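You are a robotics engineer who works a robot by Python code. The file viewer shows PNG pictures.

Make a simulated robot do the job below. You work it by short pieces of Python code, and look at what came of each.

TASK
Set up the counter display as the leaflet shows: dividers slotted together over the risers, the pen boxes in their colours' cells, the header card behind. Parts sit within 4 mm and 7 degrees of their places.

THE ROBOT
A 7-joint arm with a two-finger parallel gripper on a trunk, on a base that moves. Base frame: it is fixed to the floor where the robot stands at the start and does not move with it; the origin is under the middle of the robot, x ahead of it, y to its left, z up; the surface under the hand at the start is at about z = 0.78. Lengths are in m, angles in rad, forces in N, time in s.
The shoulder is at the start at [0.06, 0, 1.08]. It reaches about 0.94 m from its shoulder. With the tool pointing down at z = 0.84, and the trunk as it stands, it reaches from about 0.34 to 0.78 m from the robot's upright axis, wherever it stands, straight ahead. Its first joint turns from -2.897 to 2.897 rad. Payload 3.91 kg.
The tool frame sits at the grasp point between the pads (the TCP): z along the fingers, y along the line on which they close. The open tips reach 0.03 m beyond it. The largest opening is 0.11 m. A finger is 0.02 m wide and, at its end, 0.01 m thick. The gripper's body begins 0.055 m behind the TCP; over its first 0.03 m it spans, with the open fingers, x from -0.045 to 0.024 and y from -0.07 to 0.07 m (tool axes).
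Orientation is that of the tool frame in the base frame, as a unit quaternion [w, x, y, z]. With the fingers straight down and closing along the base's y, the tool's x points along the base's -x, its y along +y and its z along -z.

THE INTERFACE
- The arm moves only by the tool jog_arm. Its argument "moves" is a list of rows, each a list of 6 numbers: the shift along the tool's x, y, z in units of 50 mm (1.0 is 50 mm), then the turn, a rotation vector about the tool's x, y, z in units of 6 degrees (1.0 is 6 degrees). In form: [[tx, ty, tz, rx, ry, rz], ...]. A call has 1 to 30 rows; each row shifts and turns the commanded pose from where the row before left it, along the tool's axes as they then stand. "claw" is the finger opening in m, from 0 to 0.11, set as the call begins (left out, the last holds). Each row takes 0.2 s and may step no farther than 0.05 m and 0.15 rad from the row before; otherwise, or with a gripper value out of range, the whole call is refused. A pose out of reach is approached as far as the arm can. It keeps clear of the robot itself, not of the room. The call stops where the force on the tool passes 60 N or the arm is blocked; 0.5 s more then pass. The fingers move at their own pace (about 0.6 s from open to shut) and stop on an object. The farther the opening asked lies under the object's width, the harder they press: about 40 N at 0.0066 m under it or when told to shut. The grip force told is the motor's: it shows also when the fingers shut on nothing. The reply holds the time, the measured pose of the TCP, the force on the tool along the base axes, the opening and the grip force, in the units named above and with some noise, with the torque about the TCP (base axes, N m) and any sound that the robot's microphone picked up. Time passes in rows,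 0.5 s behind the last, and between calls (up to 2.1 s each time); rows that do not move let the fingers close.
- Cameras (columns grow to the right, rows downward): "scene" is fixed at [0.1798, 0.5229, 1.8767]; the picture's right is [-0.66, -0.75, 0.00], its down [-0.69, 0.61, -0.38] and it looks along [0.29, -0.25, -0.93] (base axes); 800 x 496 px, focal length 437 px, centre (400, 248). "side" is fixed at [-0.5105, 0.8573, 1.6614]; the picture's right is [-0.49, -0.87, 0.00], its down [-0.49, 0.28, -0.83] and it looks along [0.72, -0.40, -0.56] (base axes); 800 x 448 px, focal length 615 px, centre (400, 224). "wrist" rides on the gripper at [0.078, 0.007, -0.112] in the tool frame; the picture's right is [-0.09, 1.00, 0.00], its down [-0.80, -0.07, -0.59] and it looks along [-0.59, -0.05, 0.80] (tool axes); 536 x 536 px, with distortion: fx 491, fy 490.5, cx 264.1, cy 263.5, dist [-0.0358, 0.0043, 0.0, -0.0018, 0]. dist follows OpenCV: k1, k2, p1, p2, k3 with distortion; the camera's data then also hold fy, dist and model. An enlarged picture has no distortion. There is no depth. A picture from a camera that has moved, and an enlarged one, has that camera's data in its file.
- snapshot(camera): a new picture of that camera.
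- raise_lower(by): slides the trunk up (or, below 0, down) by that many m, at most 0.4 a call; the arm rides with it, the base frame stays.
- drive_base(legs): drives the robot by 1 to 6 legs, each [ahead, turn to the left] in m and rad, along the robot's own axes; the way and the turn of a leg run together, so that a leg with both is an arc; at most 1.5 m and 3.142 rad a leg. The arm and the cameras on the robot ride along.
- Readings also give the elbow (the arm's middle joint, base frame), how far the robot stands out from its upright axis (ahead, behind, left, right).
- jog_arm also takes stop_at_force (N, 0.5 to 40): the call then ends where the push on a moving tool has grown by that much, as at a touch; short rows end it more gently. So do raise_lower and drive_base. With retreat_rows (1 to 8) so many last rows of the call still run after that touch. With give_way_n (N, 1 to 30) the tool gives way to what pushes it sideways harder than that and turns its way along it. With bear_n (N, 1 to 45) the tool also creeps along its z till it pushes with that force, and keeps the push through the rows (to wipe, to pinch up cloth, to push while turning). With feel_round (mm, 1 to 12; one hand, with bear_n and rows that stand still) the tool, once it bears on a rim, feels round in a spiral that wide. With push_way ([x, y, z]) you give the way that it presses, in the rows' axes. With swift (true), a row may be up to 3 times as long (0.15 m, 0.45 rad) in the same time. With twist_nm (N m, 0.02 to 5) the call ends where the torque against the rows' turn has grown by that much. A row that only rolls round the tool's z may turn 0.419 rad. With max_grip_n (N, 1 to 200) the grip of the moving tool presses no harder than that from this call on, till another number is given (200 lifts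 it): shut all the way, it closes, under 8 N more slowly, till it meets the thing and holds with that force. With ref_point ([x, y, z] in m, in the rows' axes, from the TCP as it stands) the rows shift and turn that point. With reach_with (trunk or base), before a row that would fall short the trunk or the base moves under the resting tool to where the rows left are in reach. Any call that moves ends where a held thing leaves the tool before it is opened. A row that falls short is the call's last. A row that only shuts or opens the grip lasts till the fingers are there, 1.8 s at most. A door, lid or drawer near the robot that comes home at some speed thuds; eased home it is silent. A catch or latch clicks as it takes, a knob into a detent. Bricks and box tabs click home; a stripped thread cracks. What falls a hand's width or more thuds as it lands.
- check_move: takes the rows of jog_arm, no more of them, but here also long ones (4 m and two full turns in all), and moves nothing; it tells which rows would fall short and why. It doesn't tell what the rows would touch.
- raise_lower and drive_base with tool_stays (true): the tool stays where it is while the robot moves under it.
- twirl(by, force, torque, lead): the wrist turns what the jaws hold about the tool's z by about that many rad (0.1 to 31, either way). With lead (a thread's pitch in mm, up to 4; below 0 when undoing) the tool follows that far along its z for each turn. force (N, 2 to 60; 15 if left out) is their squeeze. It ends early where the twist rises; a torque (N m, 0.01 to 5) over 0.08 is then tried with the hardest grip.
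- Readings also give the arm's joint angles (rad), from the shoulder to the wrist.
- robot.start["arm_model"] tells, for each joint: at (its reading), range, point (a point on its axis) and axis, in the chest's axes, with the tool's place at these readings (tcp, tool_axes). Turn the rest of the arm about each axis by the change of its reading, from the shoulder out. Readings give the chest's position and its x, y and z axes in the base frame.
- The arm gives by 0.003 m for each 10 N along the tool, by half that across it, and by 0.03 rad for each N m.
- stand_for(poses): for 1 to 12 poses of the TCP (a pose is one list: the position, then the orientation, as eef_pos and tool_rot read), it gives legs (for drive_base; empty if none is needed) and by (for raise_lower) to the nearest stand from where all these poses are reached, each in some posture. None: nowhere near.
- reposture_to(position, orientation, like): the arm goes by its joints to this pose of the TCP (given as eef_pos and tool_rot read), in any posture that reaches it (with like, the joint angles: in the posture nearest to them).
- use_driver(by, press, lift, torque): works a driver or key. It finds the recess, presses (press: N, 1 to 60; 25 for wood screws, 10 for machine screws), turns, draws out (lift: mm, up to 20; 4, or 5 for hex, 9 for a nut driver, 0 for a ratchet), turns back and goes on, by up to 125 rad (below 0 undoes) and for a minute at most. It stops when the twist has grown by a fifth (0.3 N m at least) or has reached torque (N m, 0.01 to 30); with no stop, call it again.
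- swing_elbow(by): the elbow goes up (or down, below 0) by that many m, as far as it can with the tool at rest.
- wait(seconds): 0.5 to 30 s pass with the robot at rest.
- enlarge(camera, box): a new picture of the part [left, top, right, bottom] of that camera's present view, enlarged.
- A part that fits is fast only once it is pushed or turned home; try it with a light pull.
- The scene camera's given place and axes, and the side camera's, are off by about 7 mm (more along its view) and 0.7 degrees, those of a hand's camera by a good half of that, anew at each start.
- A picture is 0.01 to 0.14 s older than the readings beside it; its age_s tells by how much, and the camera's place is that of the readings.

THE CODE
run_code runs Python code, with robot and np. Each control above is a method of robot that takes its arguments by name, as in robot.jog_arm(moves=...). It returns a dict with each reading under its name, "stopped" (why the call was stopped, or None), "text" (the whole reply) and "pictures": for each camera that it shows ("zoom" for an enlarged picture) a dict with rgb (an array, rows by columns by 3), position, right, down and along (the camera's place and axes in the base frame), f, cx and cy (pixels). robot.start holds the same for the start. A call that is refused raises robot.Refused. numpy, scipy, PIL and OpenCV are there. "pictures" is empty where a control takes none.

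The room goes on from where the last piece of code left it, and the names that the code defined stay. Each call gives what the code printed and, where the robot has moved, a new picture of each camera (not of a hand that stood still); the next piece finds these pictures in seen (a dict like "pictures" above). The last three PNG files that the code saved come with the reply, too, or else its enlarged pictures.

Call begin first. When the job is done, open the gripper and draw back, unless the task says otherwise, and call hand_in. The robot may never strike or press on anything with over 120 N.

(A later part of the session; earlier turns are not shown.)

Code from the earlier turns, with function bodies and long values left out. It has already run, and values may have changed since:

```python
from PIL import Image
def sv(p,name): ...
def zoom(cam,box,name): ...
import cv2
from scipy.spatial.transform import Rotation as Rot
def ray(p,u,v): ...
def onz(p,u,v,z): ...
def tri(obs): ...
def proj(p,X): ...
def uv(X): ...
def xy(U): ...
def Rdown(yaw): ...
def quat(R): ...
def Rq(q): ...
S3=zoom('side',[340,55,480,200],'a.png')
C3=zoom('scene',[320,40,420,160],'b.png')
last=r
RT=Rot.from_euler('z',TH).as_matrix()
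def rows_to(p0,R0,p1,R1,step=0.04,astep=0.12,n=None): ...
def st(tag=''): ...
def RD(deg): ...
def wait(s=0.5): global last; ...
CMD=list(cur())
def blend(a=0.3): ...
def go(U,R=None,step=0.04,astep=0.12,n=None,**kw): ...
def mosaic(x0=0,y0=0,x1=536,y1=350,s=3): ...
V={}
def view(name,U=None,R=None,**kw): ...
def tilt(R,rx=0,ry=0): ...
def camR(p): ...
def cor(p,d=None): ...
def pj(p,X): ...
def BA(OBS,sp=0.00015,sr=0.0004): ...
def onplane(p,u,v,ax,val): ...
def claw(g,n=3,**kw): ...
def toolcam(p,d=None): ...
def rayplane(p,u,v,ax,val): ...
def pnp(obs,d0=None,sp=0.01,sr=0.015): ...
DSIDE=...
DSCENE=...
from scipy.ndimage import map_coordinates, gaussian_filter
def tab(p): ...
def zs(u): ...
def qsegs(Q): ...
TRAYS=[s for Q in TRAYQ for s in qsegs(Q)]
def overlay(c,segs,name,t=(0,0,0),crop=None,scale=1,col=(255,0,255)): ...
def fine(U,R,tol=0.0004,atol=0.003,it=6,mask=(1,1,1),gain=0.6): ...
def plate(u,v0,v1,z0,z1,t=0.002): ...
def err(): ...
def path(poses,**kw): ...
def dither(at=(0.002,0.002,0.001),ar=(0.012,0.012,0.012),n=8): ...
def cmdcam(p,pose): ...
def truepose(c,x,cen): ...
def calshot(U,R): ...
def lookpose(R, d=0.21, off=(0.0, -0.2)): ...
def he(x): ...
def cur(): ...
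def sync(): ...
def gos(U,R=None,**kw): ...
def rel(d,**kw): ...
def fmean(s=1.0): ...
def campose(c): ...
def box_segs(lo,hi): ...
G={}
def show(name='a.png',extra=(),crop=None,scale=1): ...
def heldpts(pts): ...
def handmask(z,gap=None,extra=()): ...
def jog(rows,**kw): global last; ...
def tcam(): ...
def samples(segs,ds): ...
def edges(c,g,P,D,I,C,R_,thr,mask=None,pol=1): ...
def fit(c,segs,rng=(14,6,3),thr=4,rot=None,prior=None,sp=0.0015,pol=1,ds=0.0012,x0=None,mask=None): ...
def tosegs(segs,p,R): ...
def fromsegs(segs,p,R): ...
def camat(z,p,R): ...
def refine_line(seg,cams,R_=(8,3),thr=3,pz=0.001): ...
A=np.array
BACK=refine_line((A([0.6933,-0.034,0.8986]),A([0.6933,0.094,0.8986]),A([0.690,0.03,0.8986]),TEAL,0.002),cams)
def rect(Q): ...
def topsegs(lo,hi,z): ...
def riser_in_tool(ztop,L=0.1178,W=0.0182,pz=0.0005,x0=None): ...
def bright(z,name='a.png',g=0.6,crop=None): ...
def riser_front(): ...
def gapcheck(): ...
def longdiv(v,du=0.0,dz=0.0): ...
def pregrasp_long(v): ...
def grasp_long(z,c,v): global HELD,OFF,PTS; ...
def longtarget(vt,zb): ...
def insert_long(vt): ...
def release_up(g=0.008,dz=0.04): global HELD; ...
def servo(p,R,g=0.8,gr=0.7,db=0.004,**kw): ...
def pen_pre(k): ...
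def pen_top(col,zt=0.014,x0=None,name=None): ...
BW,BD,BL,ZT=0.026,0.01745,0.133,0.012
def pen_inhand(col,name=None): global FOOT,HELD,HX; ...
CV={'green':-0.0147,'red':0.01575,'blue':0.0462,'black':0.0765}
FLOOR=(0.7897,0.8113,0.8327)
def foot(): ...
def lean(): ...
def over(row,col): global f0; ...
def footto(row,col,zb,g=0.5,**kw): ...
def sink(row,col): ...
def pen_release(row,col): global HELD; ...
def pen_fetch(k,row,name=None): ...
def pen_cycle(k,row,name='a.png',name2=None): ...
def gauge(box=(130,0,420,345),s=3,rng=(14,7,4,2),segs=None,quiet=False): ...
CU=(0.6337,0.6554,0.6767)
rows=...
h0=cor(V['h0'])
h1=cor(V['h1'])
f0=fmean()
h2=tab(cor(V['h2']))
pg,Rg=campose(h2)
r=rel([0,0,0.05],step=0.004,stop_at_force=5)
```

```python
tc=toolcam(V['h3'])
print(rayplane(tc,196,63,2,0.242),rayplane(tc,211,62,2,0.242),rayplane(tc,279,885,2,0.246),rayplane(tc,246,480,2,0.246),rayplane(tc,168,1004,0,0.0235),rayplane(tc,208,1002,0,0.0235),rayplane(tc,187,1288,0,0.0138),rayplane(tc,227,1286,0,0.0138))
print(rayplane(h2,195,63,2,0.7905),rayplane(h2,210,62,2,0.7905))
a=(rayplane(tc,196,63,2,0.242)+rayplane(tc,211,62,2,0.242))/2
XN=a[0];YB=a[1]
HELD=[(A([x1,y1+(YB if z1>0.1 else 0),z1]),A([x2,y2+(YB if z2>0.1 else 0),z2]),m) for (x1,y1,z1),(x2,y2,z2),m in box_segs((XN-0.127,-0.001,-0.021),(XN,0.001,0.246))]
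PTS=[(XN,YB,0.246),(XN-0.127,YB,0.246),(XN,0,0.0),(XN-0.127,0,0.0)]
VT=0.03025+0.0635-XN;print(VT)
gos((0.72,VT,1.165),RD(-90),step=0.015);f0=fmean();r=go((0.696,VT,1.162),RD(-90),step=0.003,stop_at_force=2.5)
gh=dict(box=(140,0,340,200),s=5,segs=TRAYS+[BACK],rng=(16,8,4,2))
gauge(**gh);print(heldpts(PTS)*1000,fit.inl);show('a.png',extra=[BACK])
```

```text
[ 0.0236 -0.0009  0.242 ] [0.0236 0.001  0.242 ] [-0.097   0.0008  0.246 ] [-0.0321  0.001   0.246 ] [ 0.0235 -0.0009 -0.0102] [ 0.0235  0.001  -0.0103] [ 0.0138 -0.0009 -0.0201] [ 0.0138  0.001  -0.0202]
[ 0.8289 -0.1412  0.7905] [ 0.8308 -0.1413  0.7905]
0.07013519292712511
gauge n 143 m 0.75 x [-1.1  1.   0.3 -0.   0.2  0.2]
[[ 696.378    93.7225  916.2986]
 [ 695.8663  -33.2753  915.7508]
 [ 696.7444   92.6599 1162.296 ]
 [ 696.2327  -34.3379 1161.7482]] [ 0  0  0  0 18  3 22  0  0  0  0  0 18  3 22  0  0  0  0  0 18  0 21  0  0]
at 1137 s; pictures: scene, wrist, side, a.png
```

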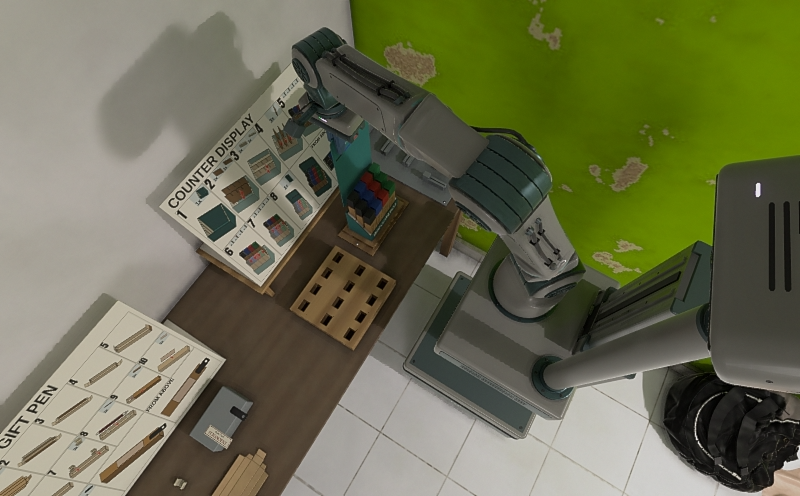

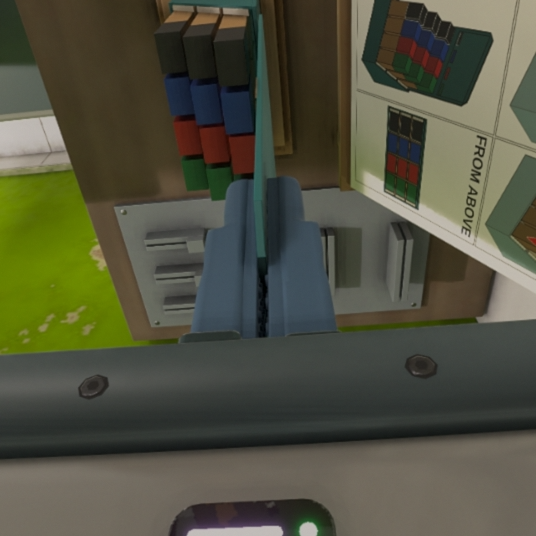

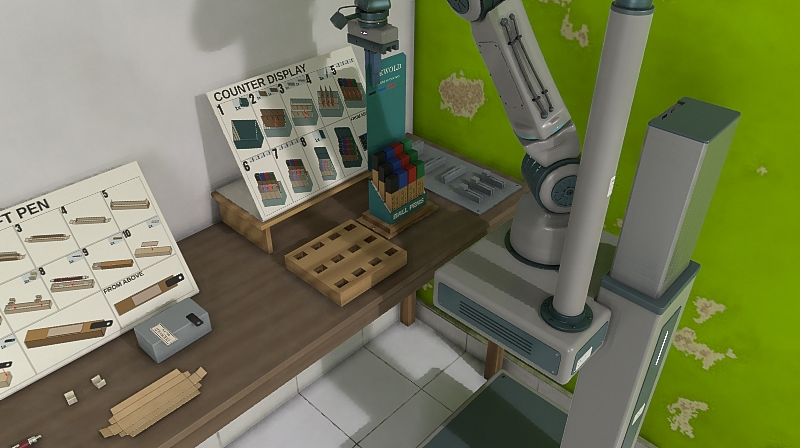

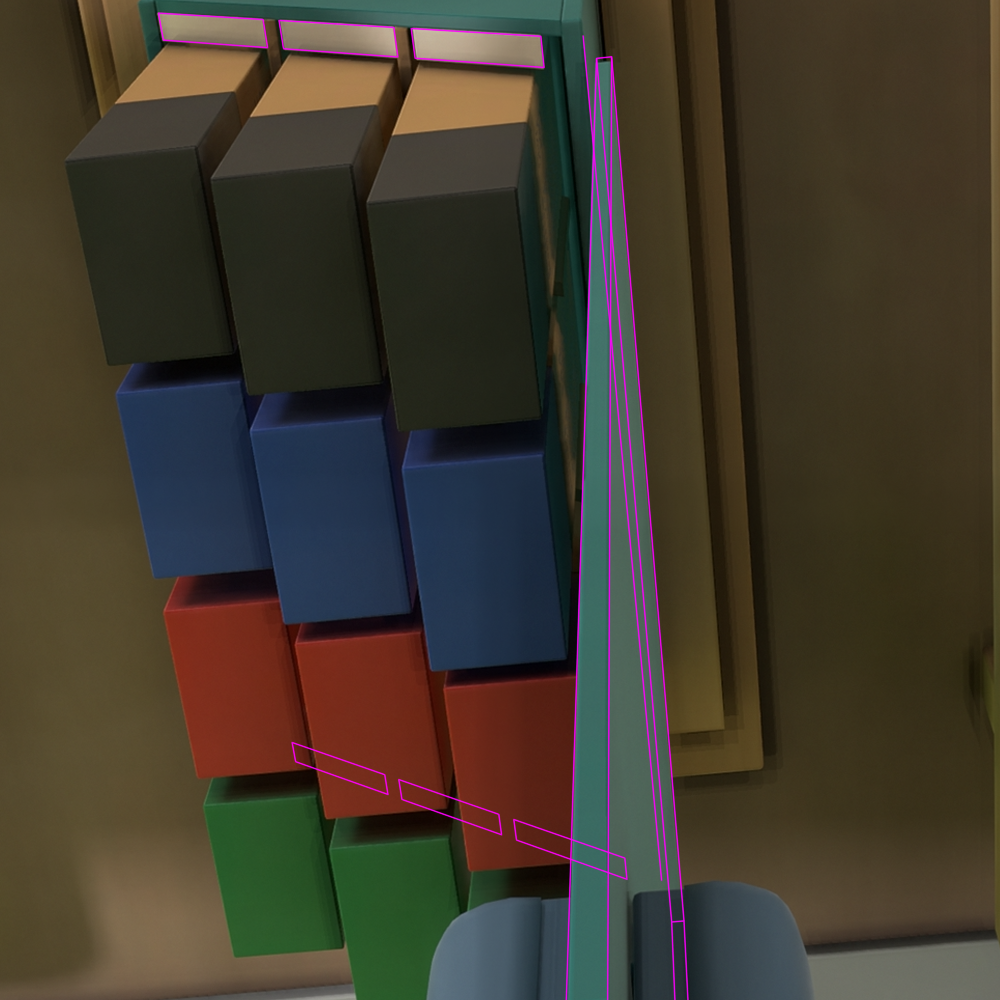

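```python
r=rel([-0.0068,0,-0.006],step=0.002,stop_at_force=2.5);gauge(**gh);print(heldpts(PTS)*1000,fit.inl,fmean()-f0);show('a.png',extra=[BACK],crop=(400,0,900,1000))
```

```text
fit: too few
gauge n 181 m 0.77 x [ 1.7  1.2 -0.1 -0.2 -0.  -0.7]
[[ 687.6949   94.0979  909.3037]
 [ 687.3908  -32.9007  908.7898]
 [ 687.7088   93.1026 1155.3017]
 [ 687.4046  -33.896  1154.7878]] [ 0  0  0  0 22  0 22  0  0  0  0  0 22  0 22  0  0  0  0  0 21  0 22  0 44] [ 0.114  -0.0035 -0.17  ]
at 1140 s; pictures: scene, wrist, side, a.png
```

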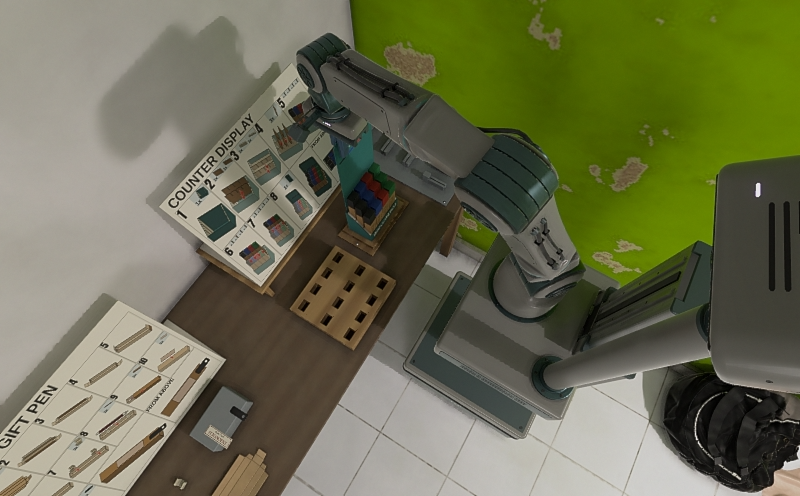

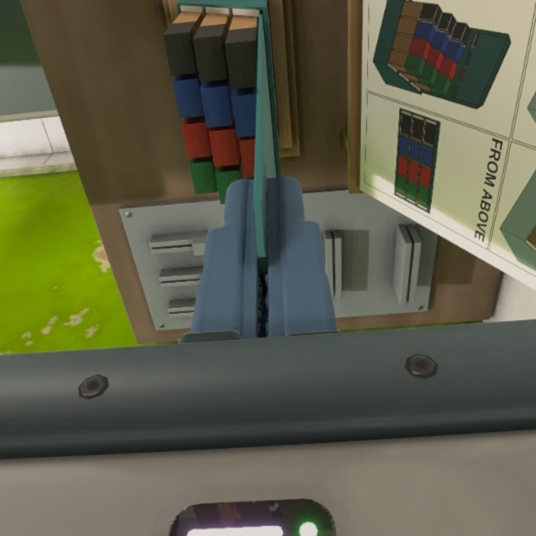

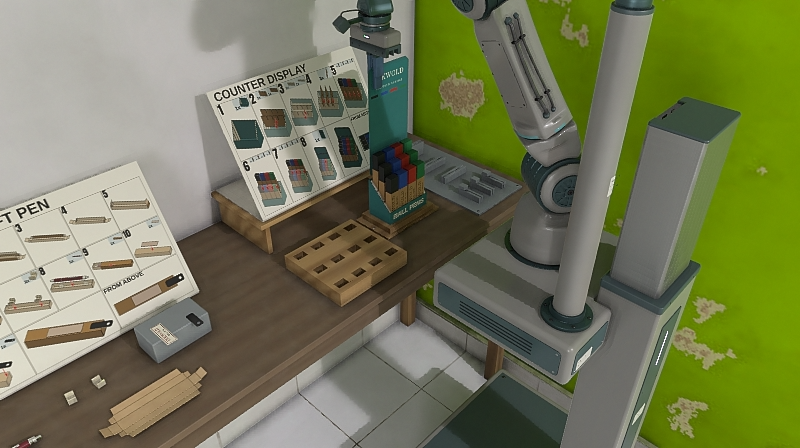

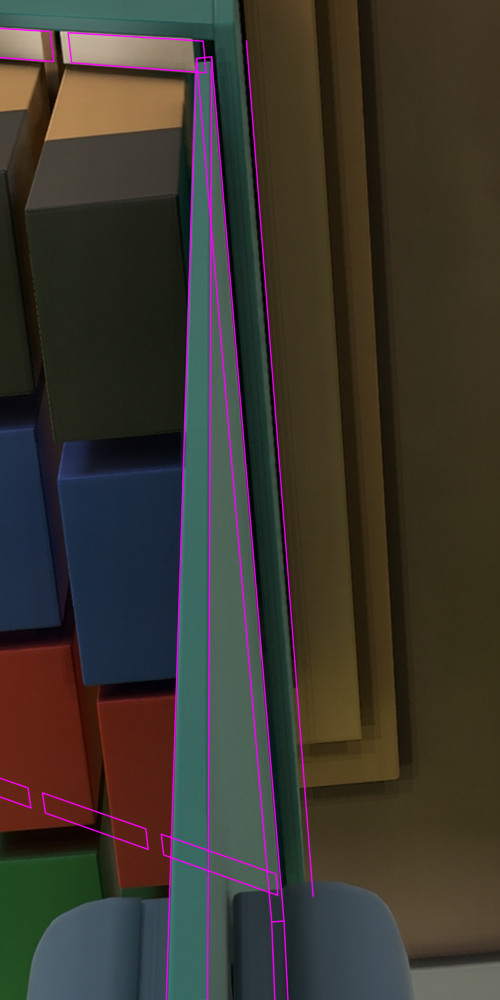

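```python
gh=dict(box=(150,0,330,200),s=6,segs=TRAYS,rng=(16,8,4,2))
gauge(**gh);print(heldpts(PTS)*1000,fit.inl)
def wallprof(zf=0.8986):
    c=tcam();U=np.arange(0.6885,0.6965,0.00025);print('u   ',' '.join('%4.1f'%((u*1000)%100) for u in U))
    for v in (0.088,0.06,0.03,0.0,-0.025):
        px=pj(c,np.array([[u,v,zf] for u in U]))
        pr=sum(map_coordinates(c['rgb'][...,1].astype(float),[px[:,1]+k,px[:,0]+k*0.08],order=1) for k in range(-8,9))/17
        print('%4d'%(v*1000),' '.join('%4d'%q for q in pr))
wallprof()
im=G['z']['rgb'].astype(float);im=(255*(im/255)**0.55).astype(np.uint8)
Image.fromarray(np.hstack([cv2.resize(im[0:250,560:810],None,fx=2.4,fy=2.4,interpolation=cv2.INTER_CUBIC),cv2.resize(im[850:1100,650:900],None,fx=2.4,fy=2.4,interpolation=cv2.INTER_CUBIC)])).save('a.png')
```

```text
fit: too few
gauge n 148 m 0.99 x [ 0.5  1.4 -0.   0.1 -0.1 -0.4]
[[ 688.923    93.905   909.2179]
 [ 688.5755  -33.0937  908.7528]
 [ 688.9628   93.0039 1155.2163]
 [ 688.6152  -33.9947 1154.7512]] [ 0  0  0  0 22  3 22  3  0  0  0  0 22  3 22  3  0  0  0  0 22  1 22  3]
u    88.5 88.8 89.0 89.2 89.5 89.7 90.0 90.2 90.5 90.7 91.0 91.2 91.5 91.7 92.0 92.2 92.5 92.7 93.0 93.2 93.5 93.7 94.0 94.2 94.5 94.7 95.0 95.2 95.5 95.7 96.0 96.2 96.5
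  88   92   93   87   80   80   21    5    7   47   48   54   58   62   63   64   64   64   65   63   67   79   67   41    1    0   24   33   38   44   44   47   47   47
  60   93   93   92   91   79    7    7    7   29   30   41   44   48   49   49   49   49   50   55   64   82   71   49    1    1   20   35   37   44   44   48   50   52
  30  106  105  104  104   57    8   10   10   32   32   43   50   50   55   55   55   54   55   62   73   94   85   66    7    2   19   43   43   47   52   49   54   54
   0   98   97   96   94   35   30   30   30   33   32   43   49   49   53   53   54   53   54   60   66   86   85   71   66   66   66   66   63   63   67   65   68   70
 -25   97   95   95   77   24   25   25   24   32   37   47   53   53   58   58   58   57   59   64   71   87   64   60   60   61   60   59   60   60   60   61   60   60
at 1141 s; pictures: scene, wrist, side, a.png
```

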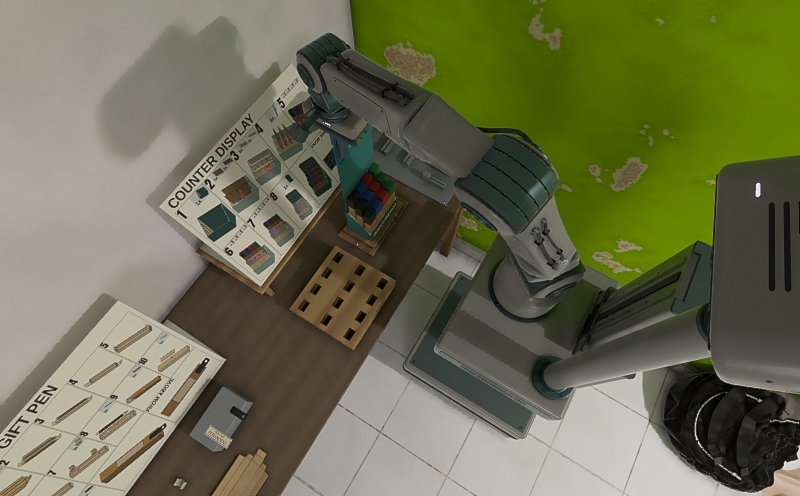

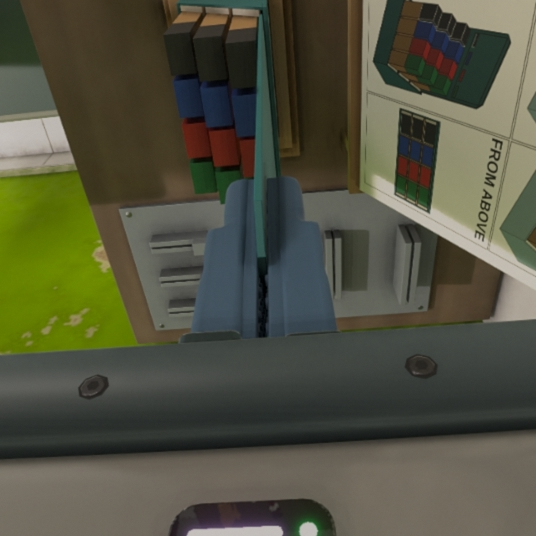

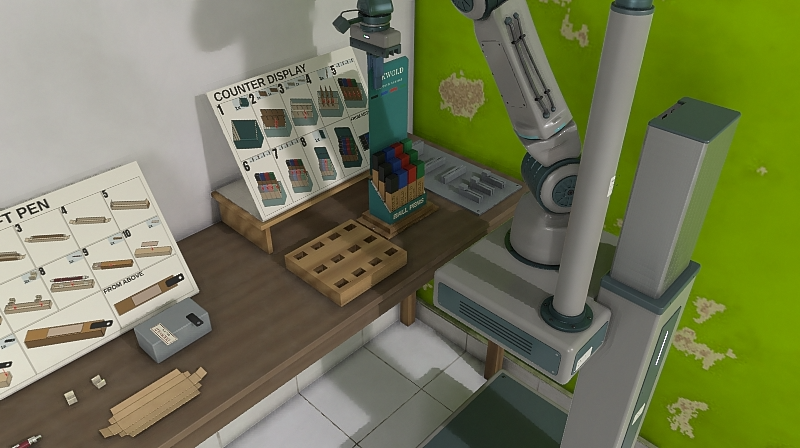

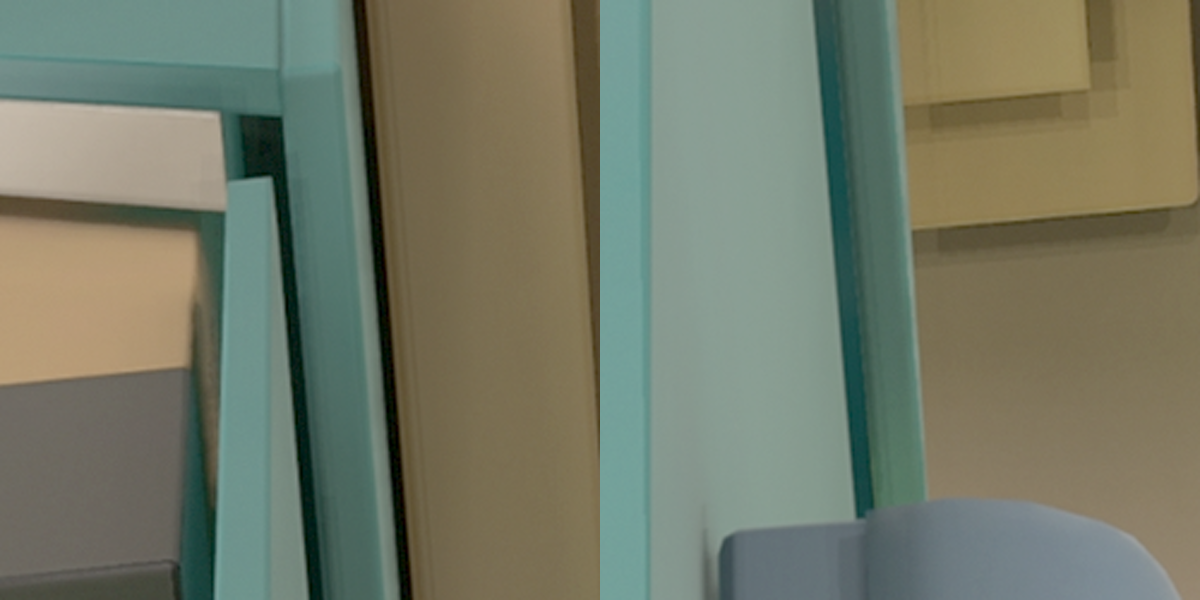

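```python
def turnz(a): return Rot.from_rotvec([0,0,a]).as_matrix()@CMD[1]
r=go(uv(CMD[0])+[0.0001,-0.0001,-0.007],turnz(0.002),step=0.0012,stop_at_force=2.5);gauge(**gh);print(heldpts(PTS)*1000,fit.inl,fmean()-f0);wallprof()
```

```text
gauge n 130 m 0.75 x [-0.8  0.4  0.2 -0.2  0.1  0.4]
[[ 688.7314   93.3754  901.892 ]
 [ 689.4075  -33.6217  901.365 ]
 [ 688.8171   92.355  1147.8898]
 [ 689.4932  -34.6421 1147.3628]] [ 0  0  0  0 14  2 22  0  0  0  0  0 14  3 22  0  0  0  0  0 15  0 21  0] [ 0.3188  0.1535 -0.05  ]
u    88.5 88.8 89.0 89.2 89.5 89.7 90.0 90.2 90.5 90.7 91.0 91.2 91.5 91.7 92.0 92.2 92.5 92.7 93.0 93.2 93.5 93.7 94.0 94.2 94.5 94.7 95.0 95.2 95.5 95.7 96.0 96.2 96.5
  88   94   94   84   82   81   12    5   15   44   44   52   54   58   59   59   60   60   61   61   73   75   56    2    1   15   35   37   45   44   47   48   48   49
  60   96   96   95   94   94   62    6   13   30   31   35   43   43   48   50   49   49   51   58   72   79   64    5    1   13   39   38   45   46   49   51   52   53
  30  103  102  101   99   96   94   28   14   34   36   37   38   43   44   48   50   50   52   58   74   86   73    8    1   12   41   41   45   50   48   52   53   54
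   0  103  101  100   98   98   98   79   30   34   38   42   39   40   46   46   50   51   53   60   73   86   73   64   64   64   65   62   62   66   64   66   67   67
 -25  101  100   99   99   97   95   94   42   36   41   45   44   40   42   48   46   50   53   61   75   71   59   59   59   59   59   59   59   59   59   59   59   59
at 1144 s; pictures: scene, wrist, side, 1785_zoom.png, 1786_zoom.png, 1787_zoom.png
```

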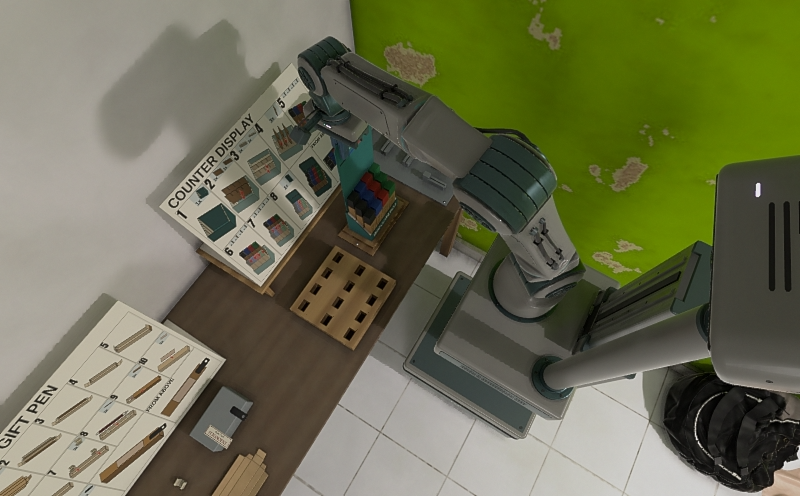

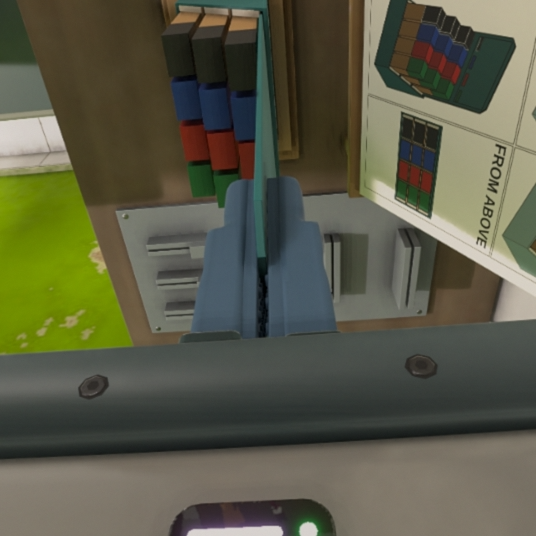

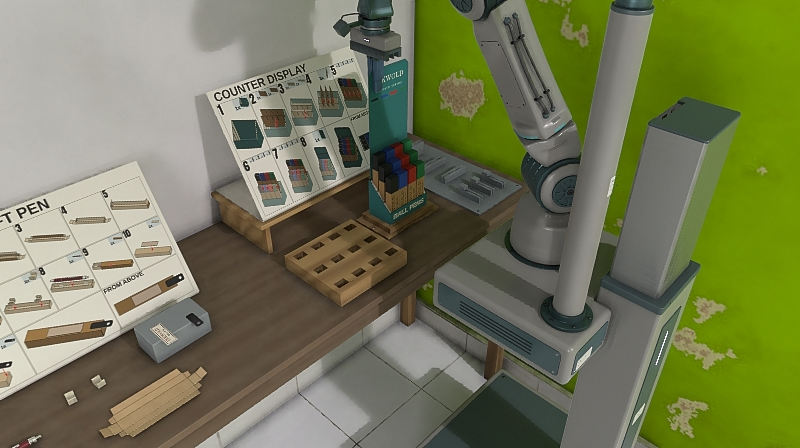

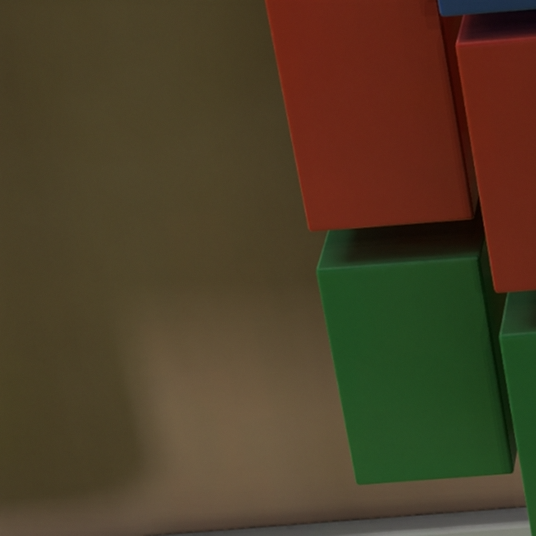

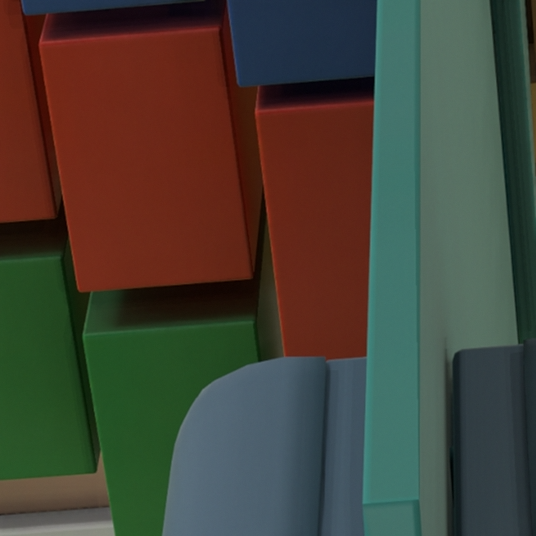

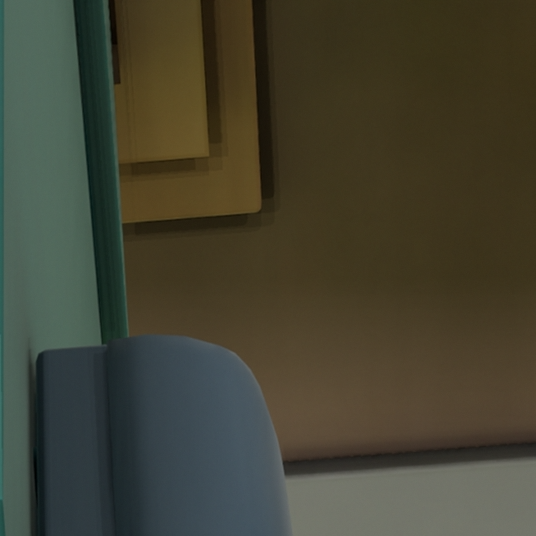

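```python
r=rel([0,0,-0.012],step=0.0005,stop_at_force=2);gauge(**gh);print(heldpts(PTS)*1000,fmean()-f0);wallprof()
im=G['z']['rgb'].astype(float);im=(255*(im/255)**0.55).astype(np.uint8)
Image.fromarray(np.hstack([cv2.resize(im[0:250,560:810],None,fx=2,fy=2,interpolation=cv2.INTER_CUBIC),cv2.resize(im[850:1100,650:900],None,fx=2,fy=2,interpolation=cv2.INTER_CUBIC)])).save('a.png')
```

```text
STOPPED: stopped in row 8: the force on the tool changed by as much as was asked; the commanded pose now lies on the ro
gauge n 133 m 0.75 x [-0.5  0.5  0.2 -0.1  0.1  0.1]
[[ 688.6741   92.6312  899.0143]
 [ 689.3088  -34.3665  898.5868]
 [ 688.6906   91.8031 1145.0129]
 [ 689.3254  -35.1946 1144.5854]] [ 0.0672 -0.1565  0.01  ]
u    88.5 88.8 89.0 89.2 89.5 89.7 90.0 90.2 90.5 90.7 91.0 91.2 91.5 91.7 92.0 92.2 92.5 92.7 93.0 93.2 93.5 93.7 94.0 94.2 94.5 94.7 95.0 95.2 95.5 95.7 96.0 96.2 96.5
  88  100  101   93   86   86   18    7    7   38   37   47   50   55   56   56   57   57   59   59   67   79   54    1    1   24   36   41   46   46   48   49   49   49
  60   92   93   92   91   90   66    6    8   26   26   31   39   40   45   47   46   46   48   54   65   77   51    1    1   24   37   39   46   44   48   48   50   50
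  30   95   94   93   91   88   85   30   11   27   30   32   33   37   38   43   44   44   46   52   66   78   49    1    1   23   37   39   42   45   43   46   46   46
   0  101   99   98   96   95   96   78   29   28   34   38   35   37   42   43   47   48   51   60   75   86   68   67   68   68   68   64   68   70   68   70   70   71
 -25   98   98   97   96   95   94   92   46   29   36   41   40   36   39   45   44   50   54   64   82   68   62   62   62   62   62   62   62   62   63   62   62   62
at 1147 s; pictures: scene, wrist, side, a.png
```

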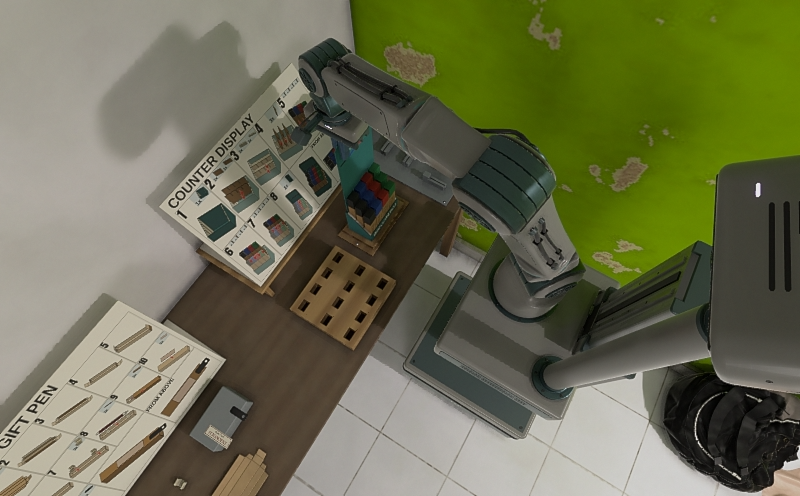

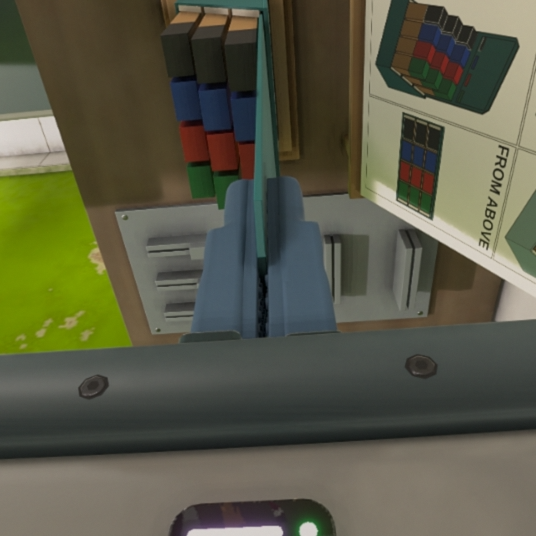

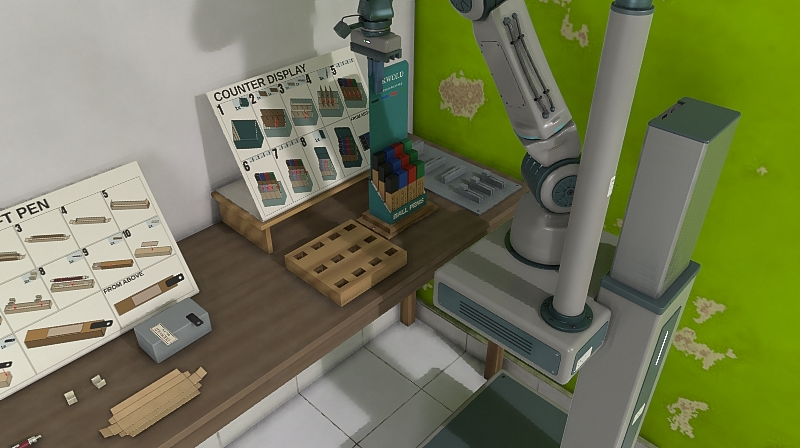

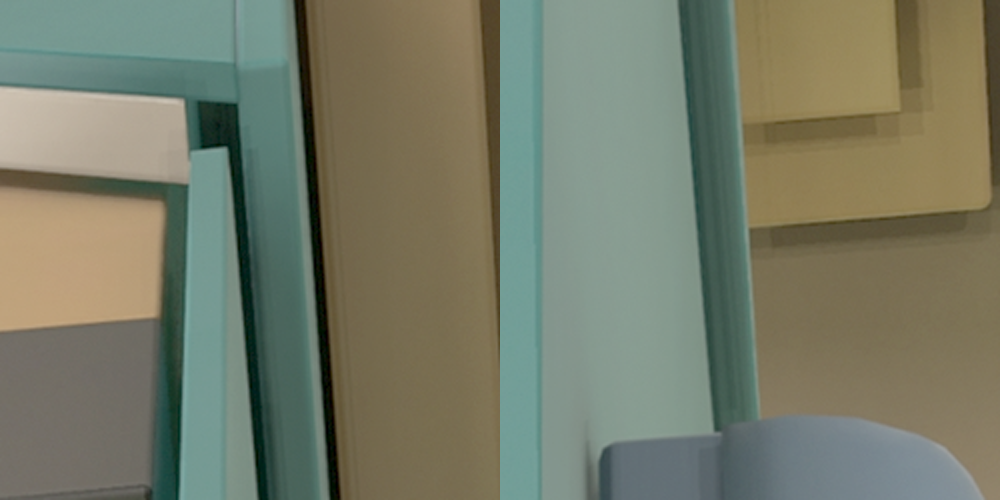

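```python
def ftm(n=3):
    T=[]
    for i in range(n): r=wait(0.5);T.append(r['ft_torque'])
    return RT.T@np.mean(T,0)
r=rel([0,0.0003,-0.0015],step=0.0004,stop_at_force=3);gauge(**gh);print(heldpts(PTS)*1000,fmean(1.5)-f0,ftm())
```

```text
gauge n 147 m 0.79 x [-0.2  1.6  0.1  0.5 -0.  -0.5]
[[ 688.8387   93.83    897.785 ]
 [ 689.5012  -33.167   897.2284]
 [ 688.8107   92.7517 1143.7826]
 [ 689.4732  -34.2454 1143.226 ]] [-0.0959  0.1653  0.01  ] [ 0.0098 -0.0135  0.    ]
at 1152 s; pictures: scene, wrist, side, 1811_zoom.png, 1812_zoom.png, 1813_zoom.png
```

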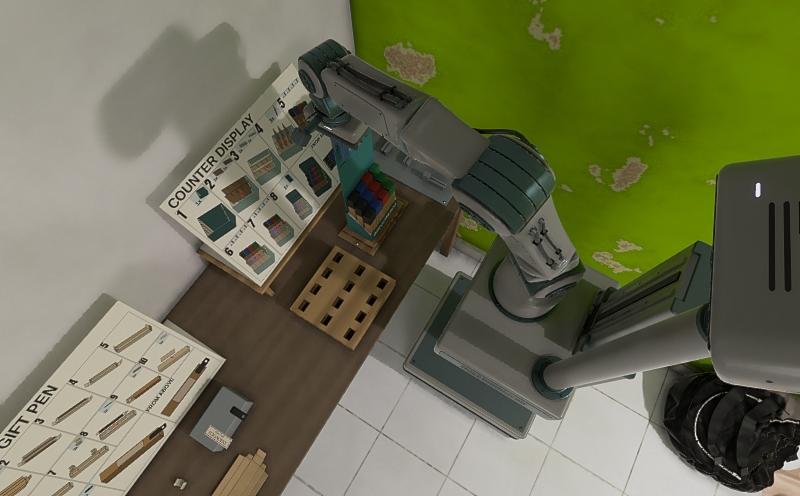

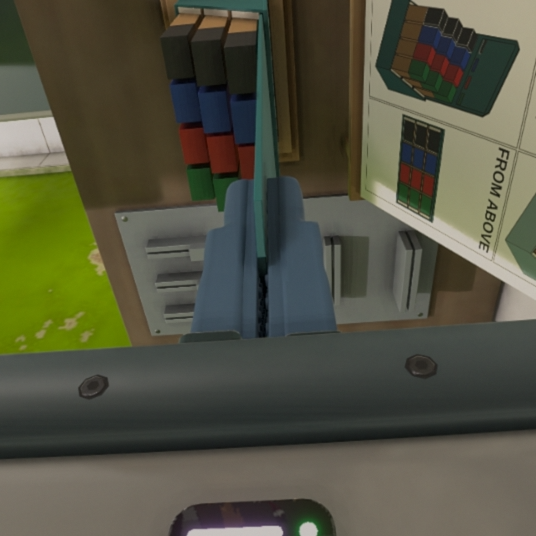

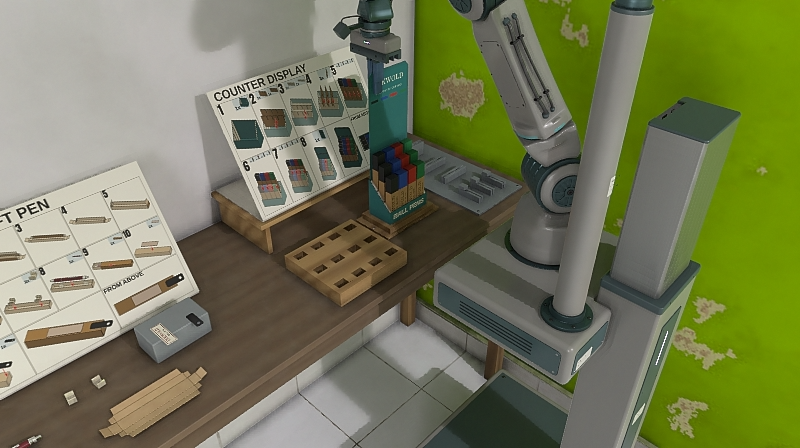

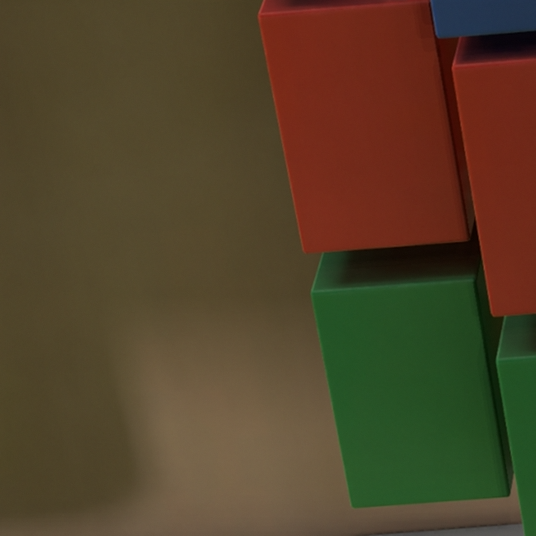

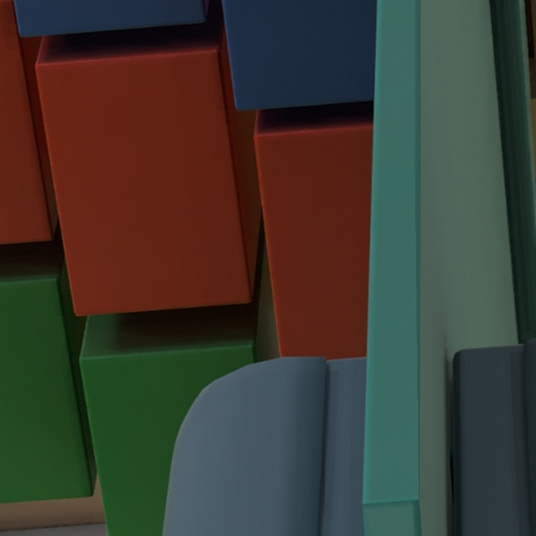

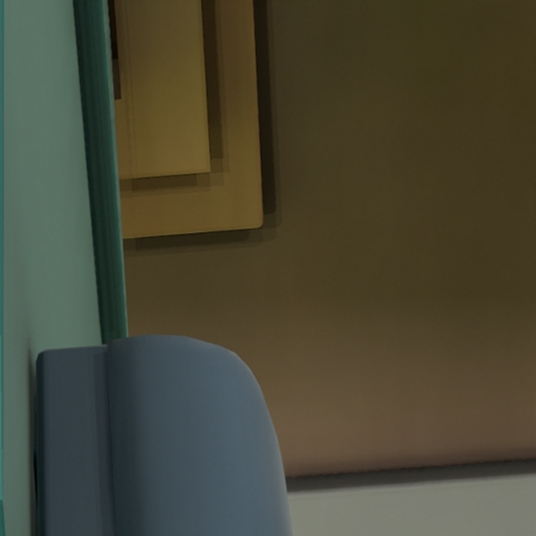

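```python
for dz,stp in ((-0.010,0.0005),(-0.025,0.0015),(-0.024,0.002),(-0.012,0.001),(-0.030,0.002)):
    r=rel([0,0,dz],step=stp,stop_at_force=3);f=fmean()-f0;gauge(**gh,quiet=True);print(np.round(heldpts(PTS)*1000,1).tolist(),G['n'],f)
    if r['stopped']: break
else:
    r=rel([0,0,-0.012],step=0.0005,stop_at_force=3);f=fmean()-f0;gauge(**gh,quiet=True);print(np.round(heldpts(PTS)*1000,1).tolist(),G['n'],f)
show('a.png',scale=0.6);zoom('side',[340,70,460,245],'b.png');
```

```text
[[688.9, 94.1, 888.5], [689.5, -32.9, 888.0], [688.8, 93.1, 1134.5], [689.4, -33.9, 1134.0]] 124 [ 0.1868 -0.0048  0.51  ]
[[688.7, 94.2, 862.0], [689.4, -32.8, 861.3], [688.6, 92.9, 1108.0], [689.3, -34.1, 1107.3]] 142 [ 0.0656 -0.0933  0.08  ]
[[688.8, 94.1, 837.3], [689.6, -32.9, 836.8], [688.6, 93.1, 1083.3], [689.4, -33.9, 1082.8]] 122 [ 0.378  -0.0633  0.14  ]
[[689.1, 94.1, 826.5], [689.7, -32.9, 826.2], [689.4, 93.6, 1072.5], [690.0, -33.4, 1072.2]] 145 [0.1709 0.251  0.14  ]
[[688.7, 94.0, 795.5], [689.3, -33.0, 794.9], [688.7, 92.8, 1041.5], [689.3, -34.2, 1040.9]] 133 [0.2678 0.2946 0.07  ]
STOPPED: stopped in row 18: the force on the tool changed by as much as was asked; the commanded pose now lies on the r
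[[688.4, 93.8, 788.3], [688.6, -33.2, 787.9], [688.6, 93.0, 1034.3], [688.8, -34.0, 1033.9]] 122 [-0.0908  0.216   0.36  ]
at 1184 s; pictures: scene, wrist, side, a.png, b.png
```

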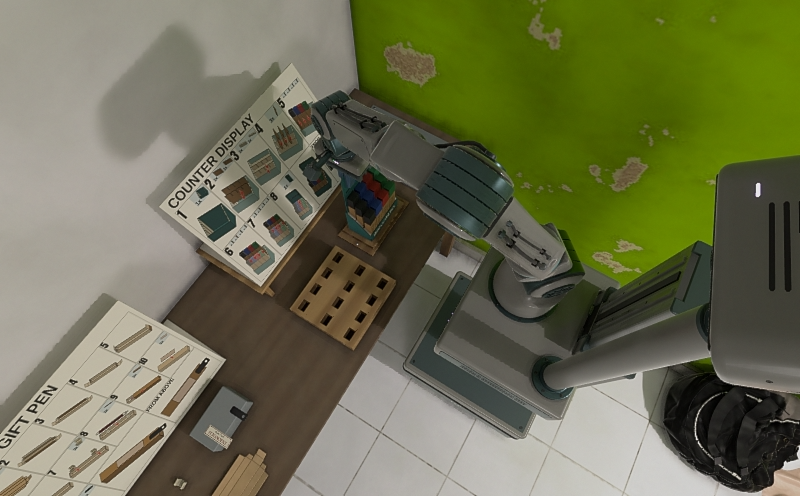

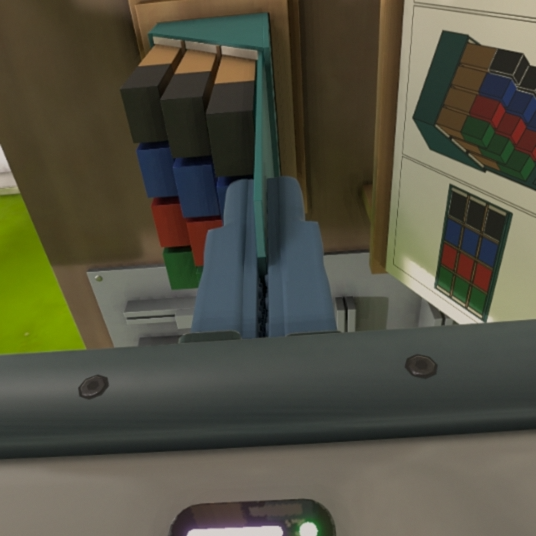

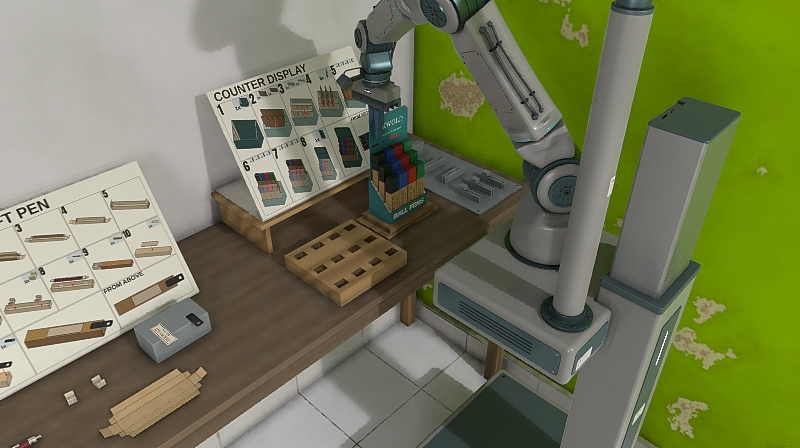

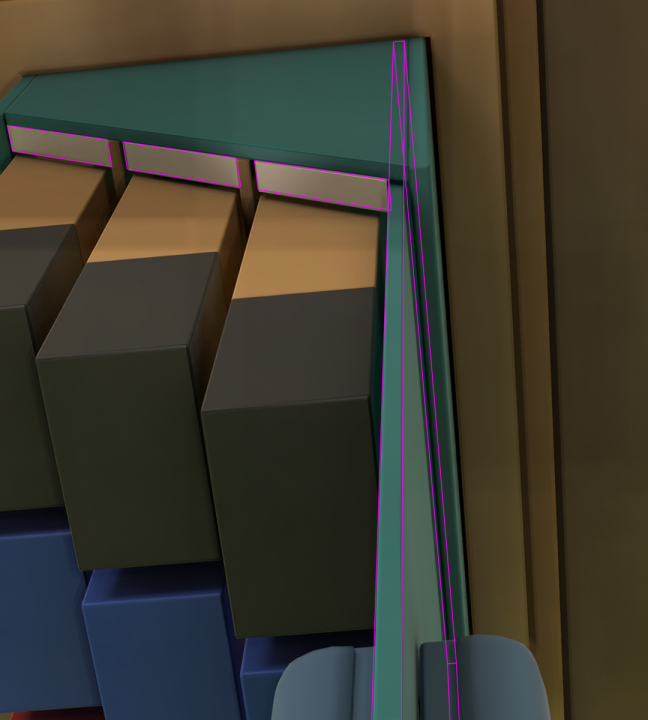

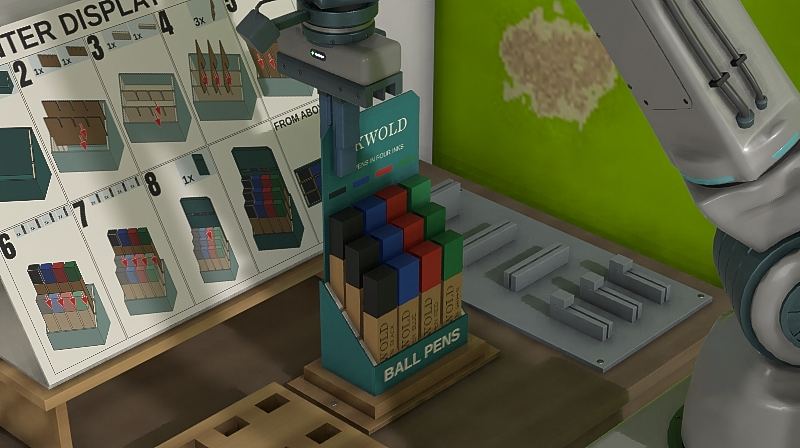

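```python
claw(0.02,4);HELD=[];r=rel([0,0,0.07],step=0.008,stop_at_force=4);sync();st()
gos((0.69,0.07,1.13),RD(-90),step=0.02);gos((0.655,0.075,1.12),RD(-90),claw=0.11,step=0.02)
gauge(box=(140,0,400,300),s=4,segs=TRAYS);c=tcam();bright(G['z'],g=0.75)
S=[]
for row in range(3):
    for col in CV: S+=topsegs((CU[row]-BD/2,CV[col]-BW/2),(CU[row]+BD/2,CV[col]+BW/2),FLOOR[row]+0.1345)
S+=[(A([0.689,0.0838,1.0555]),A([0.689,-0.0233,1.0555]))]
q=dict(c);q['rgb']=(255*(c['rgb']/255.)**0.75).astype(np.uint8);overlay(q,S,'a.png',scale=0.8)
gos((0.55,0.12,1.14),RD(-45));gos((0.52,-0.08,1.16),RD(0));r=wait(3);print(r['text'])
zoom('side',[350,90,460,245],'b.png');zoom('scene',[315,130,435,265],'c.png');
```

```text
U [0.6879 0.0689 1.1061] yaw -89.59 z [ 0.0004  0.0028 -1.    ] F [-0.0743  0.441  -0.1   ] gap 0.0198 grip 0.2
gauge n 122 m 0.50 x [-1.1  0.5  0.1 -0.1  0.   0.2]
t: 1197.5
eef_pos: [0.5198, 0.0752, 1.1597]
tool_rot: [0.002, -0.147, 0.989, 0.0]
ft_force: [-0.1, 0.2, 0.4]
mean force: [-0.08, -0.05, -0.1]
ft_torque: [0.01, -0.01, 0.01]
finger_gap: 0.1099
gripper_force: 0.1
joint angles: [-1.248, -0.731, -1.086, 2.112, -0.641, 1.452, 0.384]
elbow: [0.2283, -0.1248, 1.3765]
trunk travel left (down, up): [-0.526, 0.084]
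robot x, y, heading: [0.149, 0.0959, 0.295]
stands out: [0.401, 0.25, 0.261, 0.32]
chest position: [0.146, 0.0958, 1.0808]
chest axes: [[0.9557, 0.2943, 0.0], [-0.2943, 0.9557, 0.0], [0.0, 0.0, 1.0]]
at 1197 s; pictures: scene, wrist, side, a.png, b.png, c.png
```

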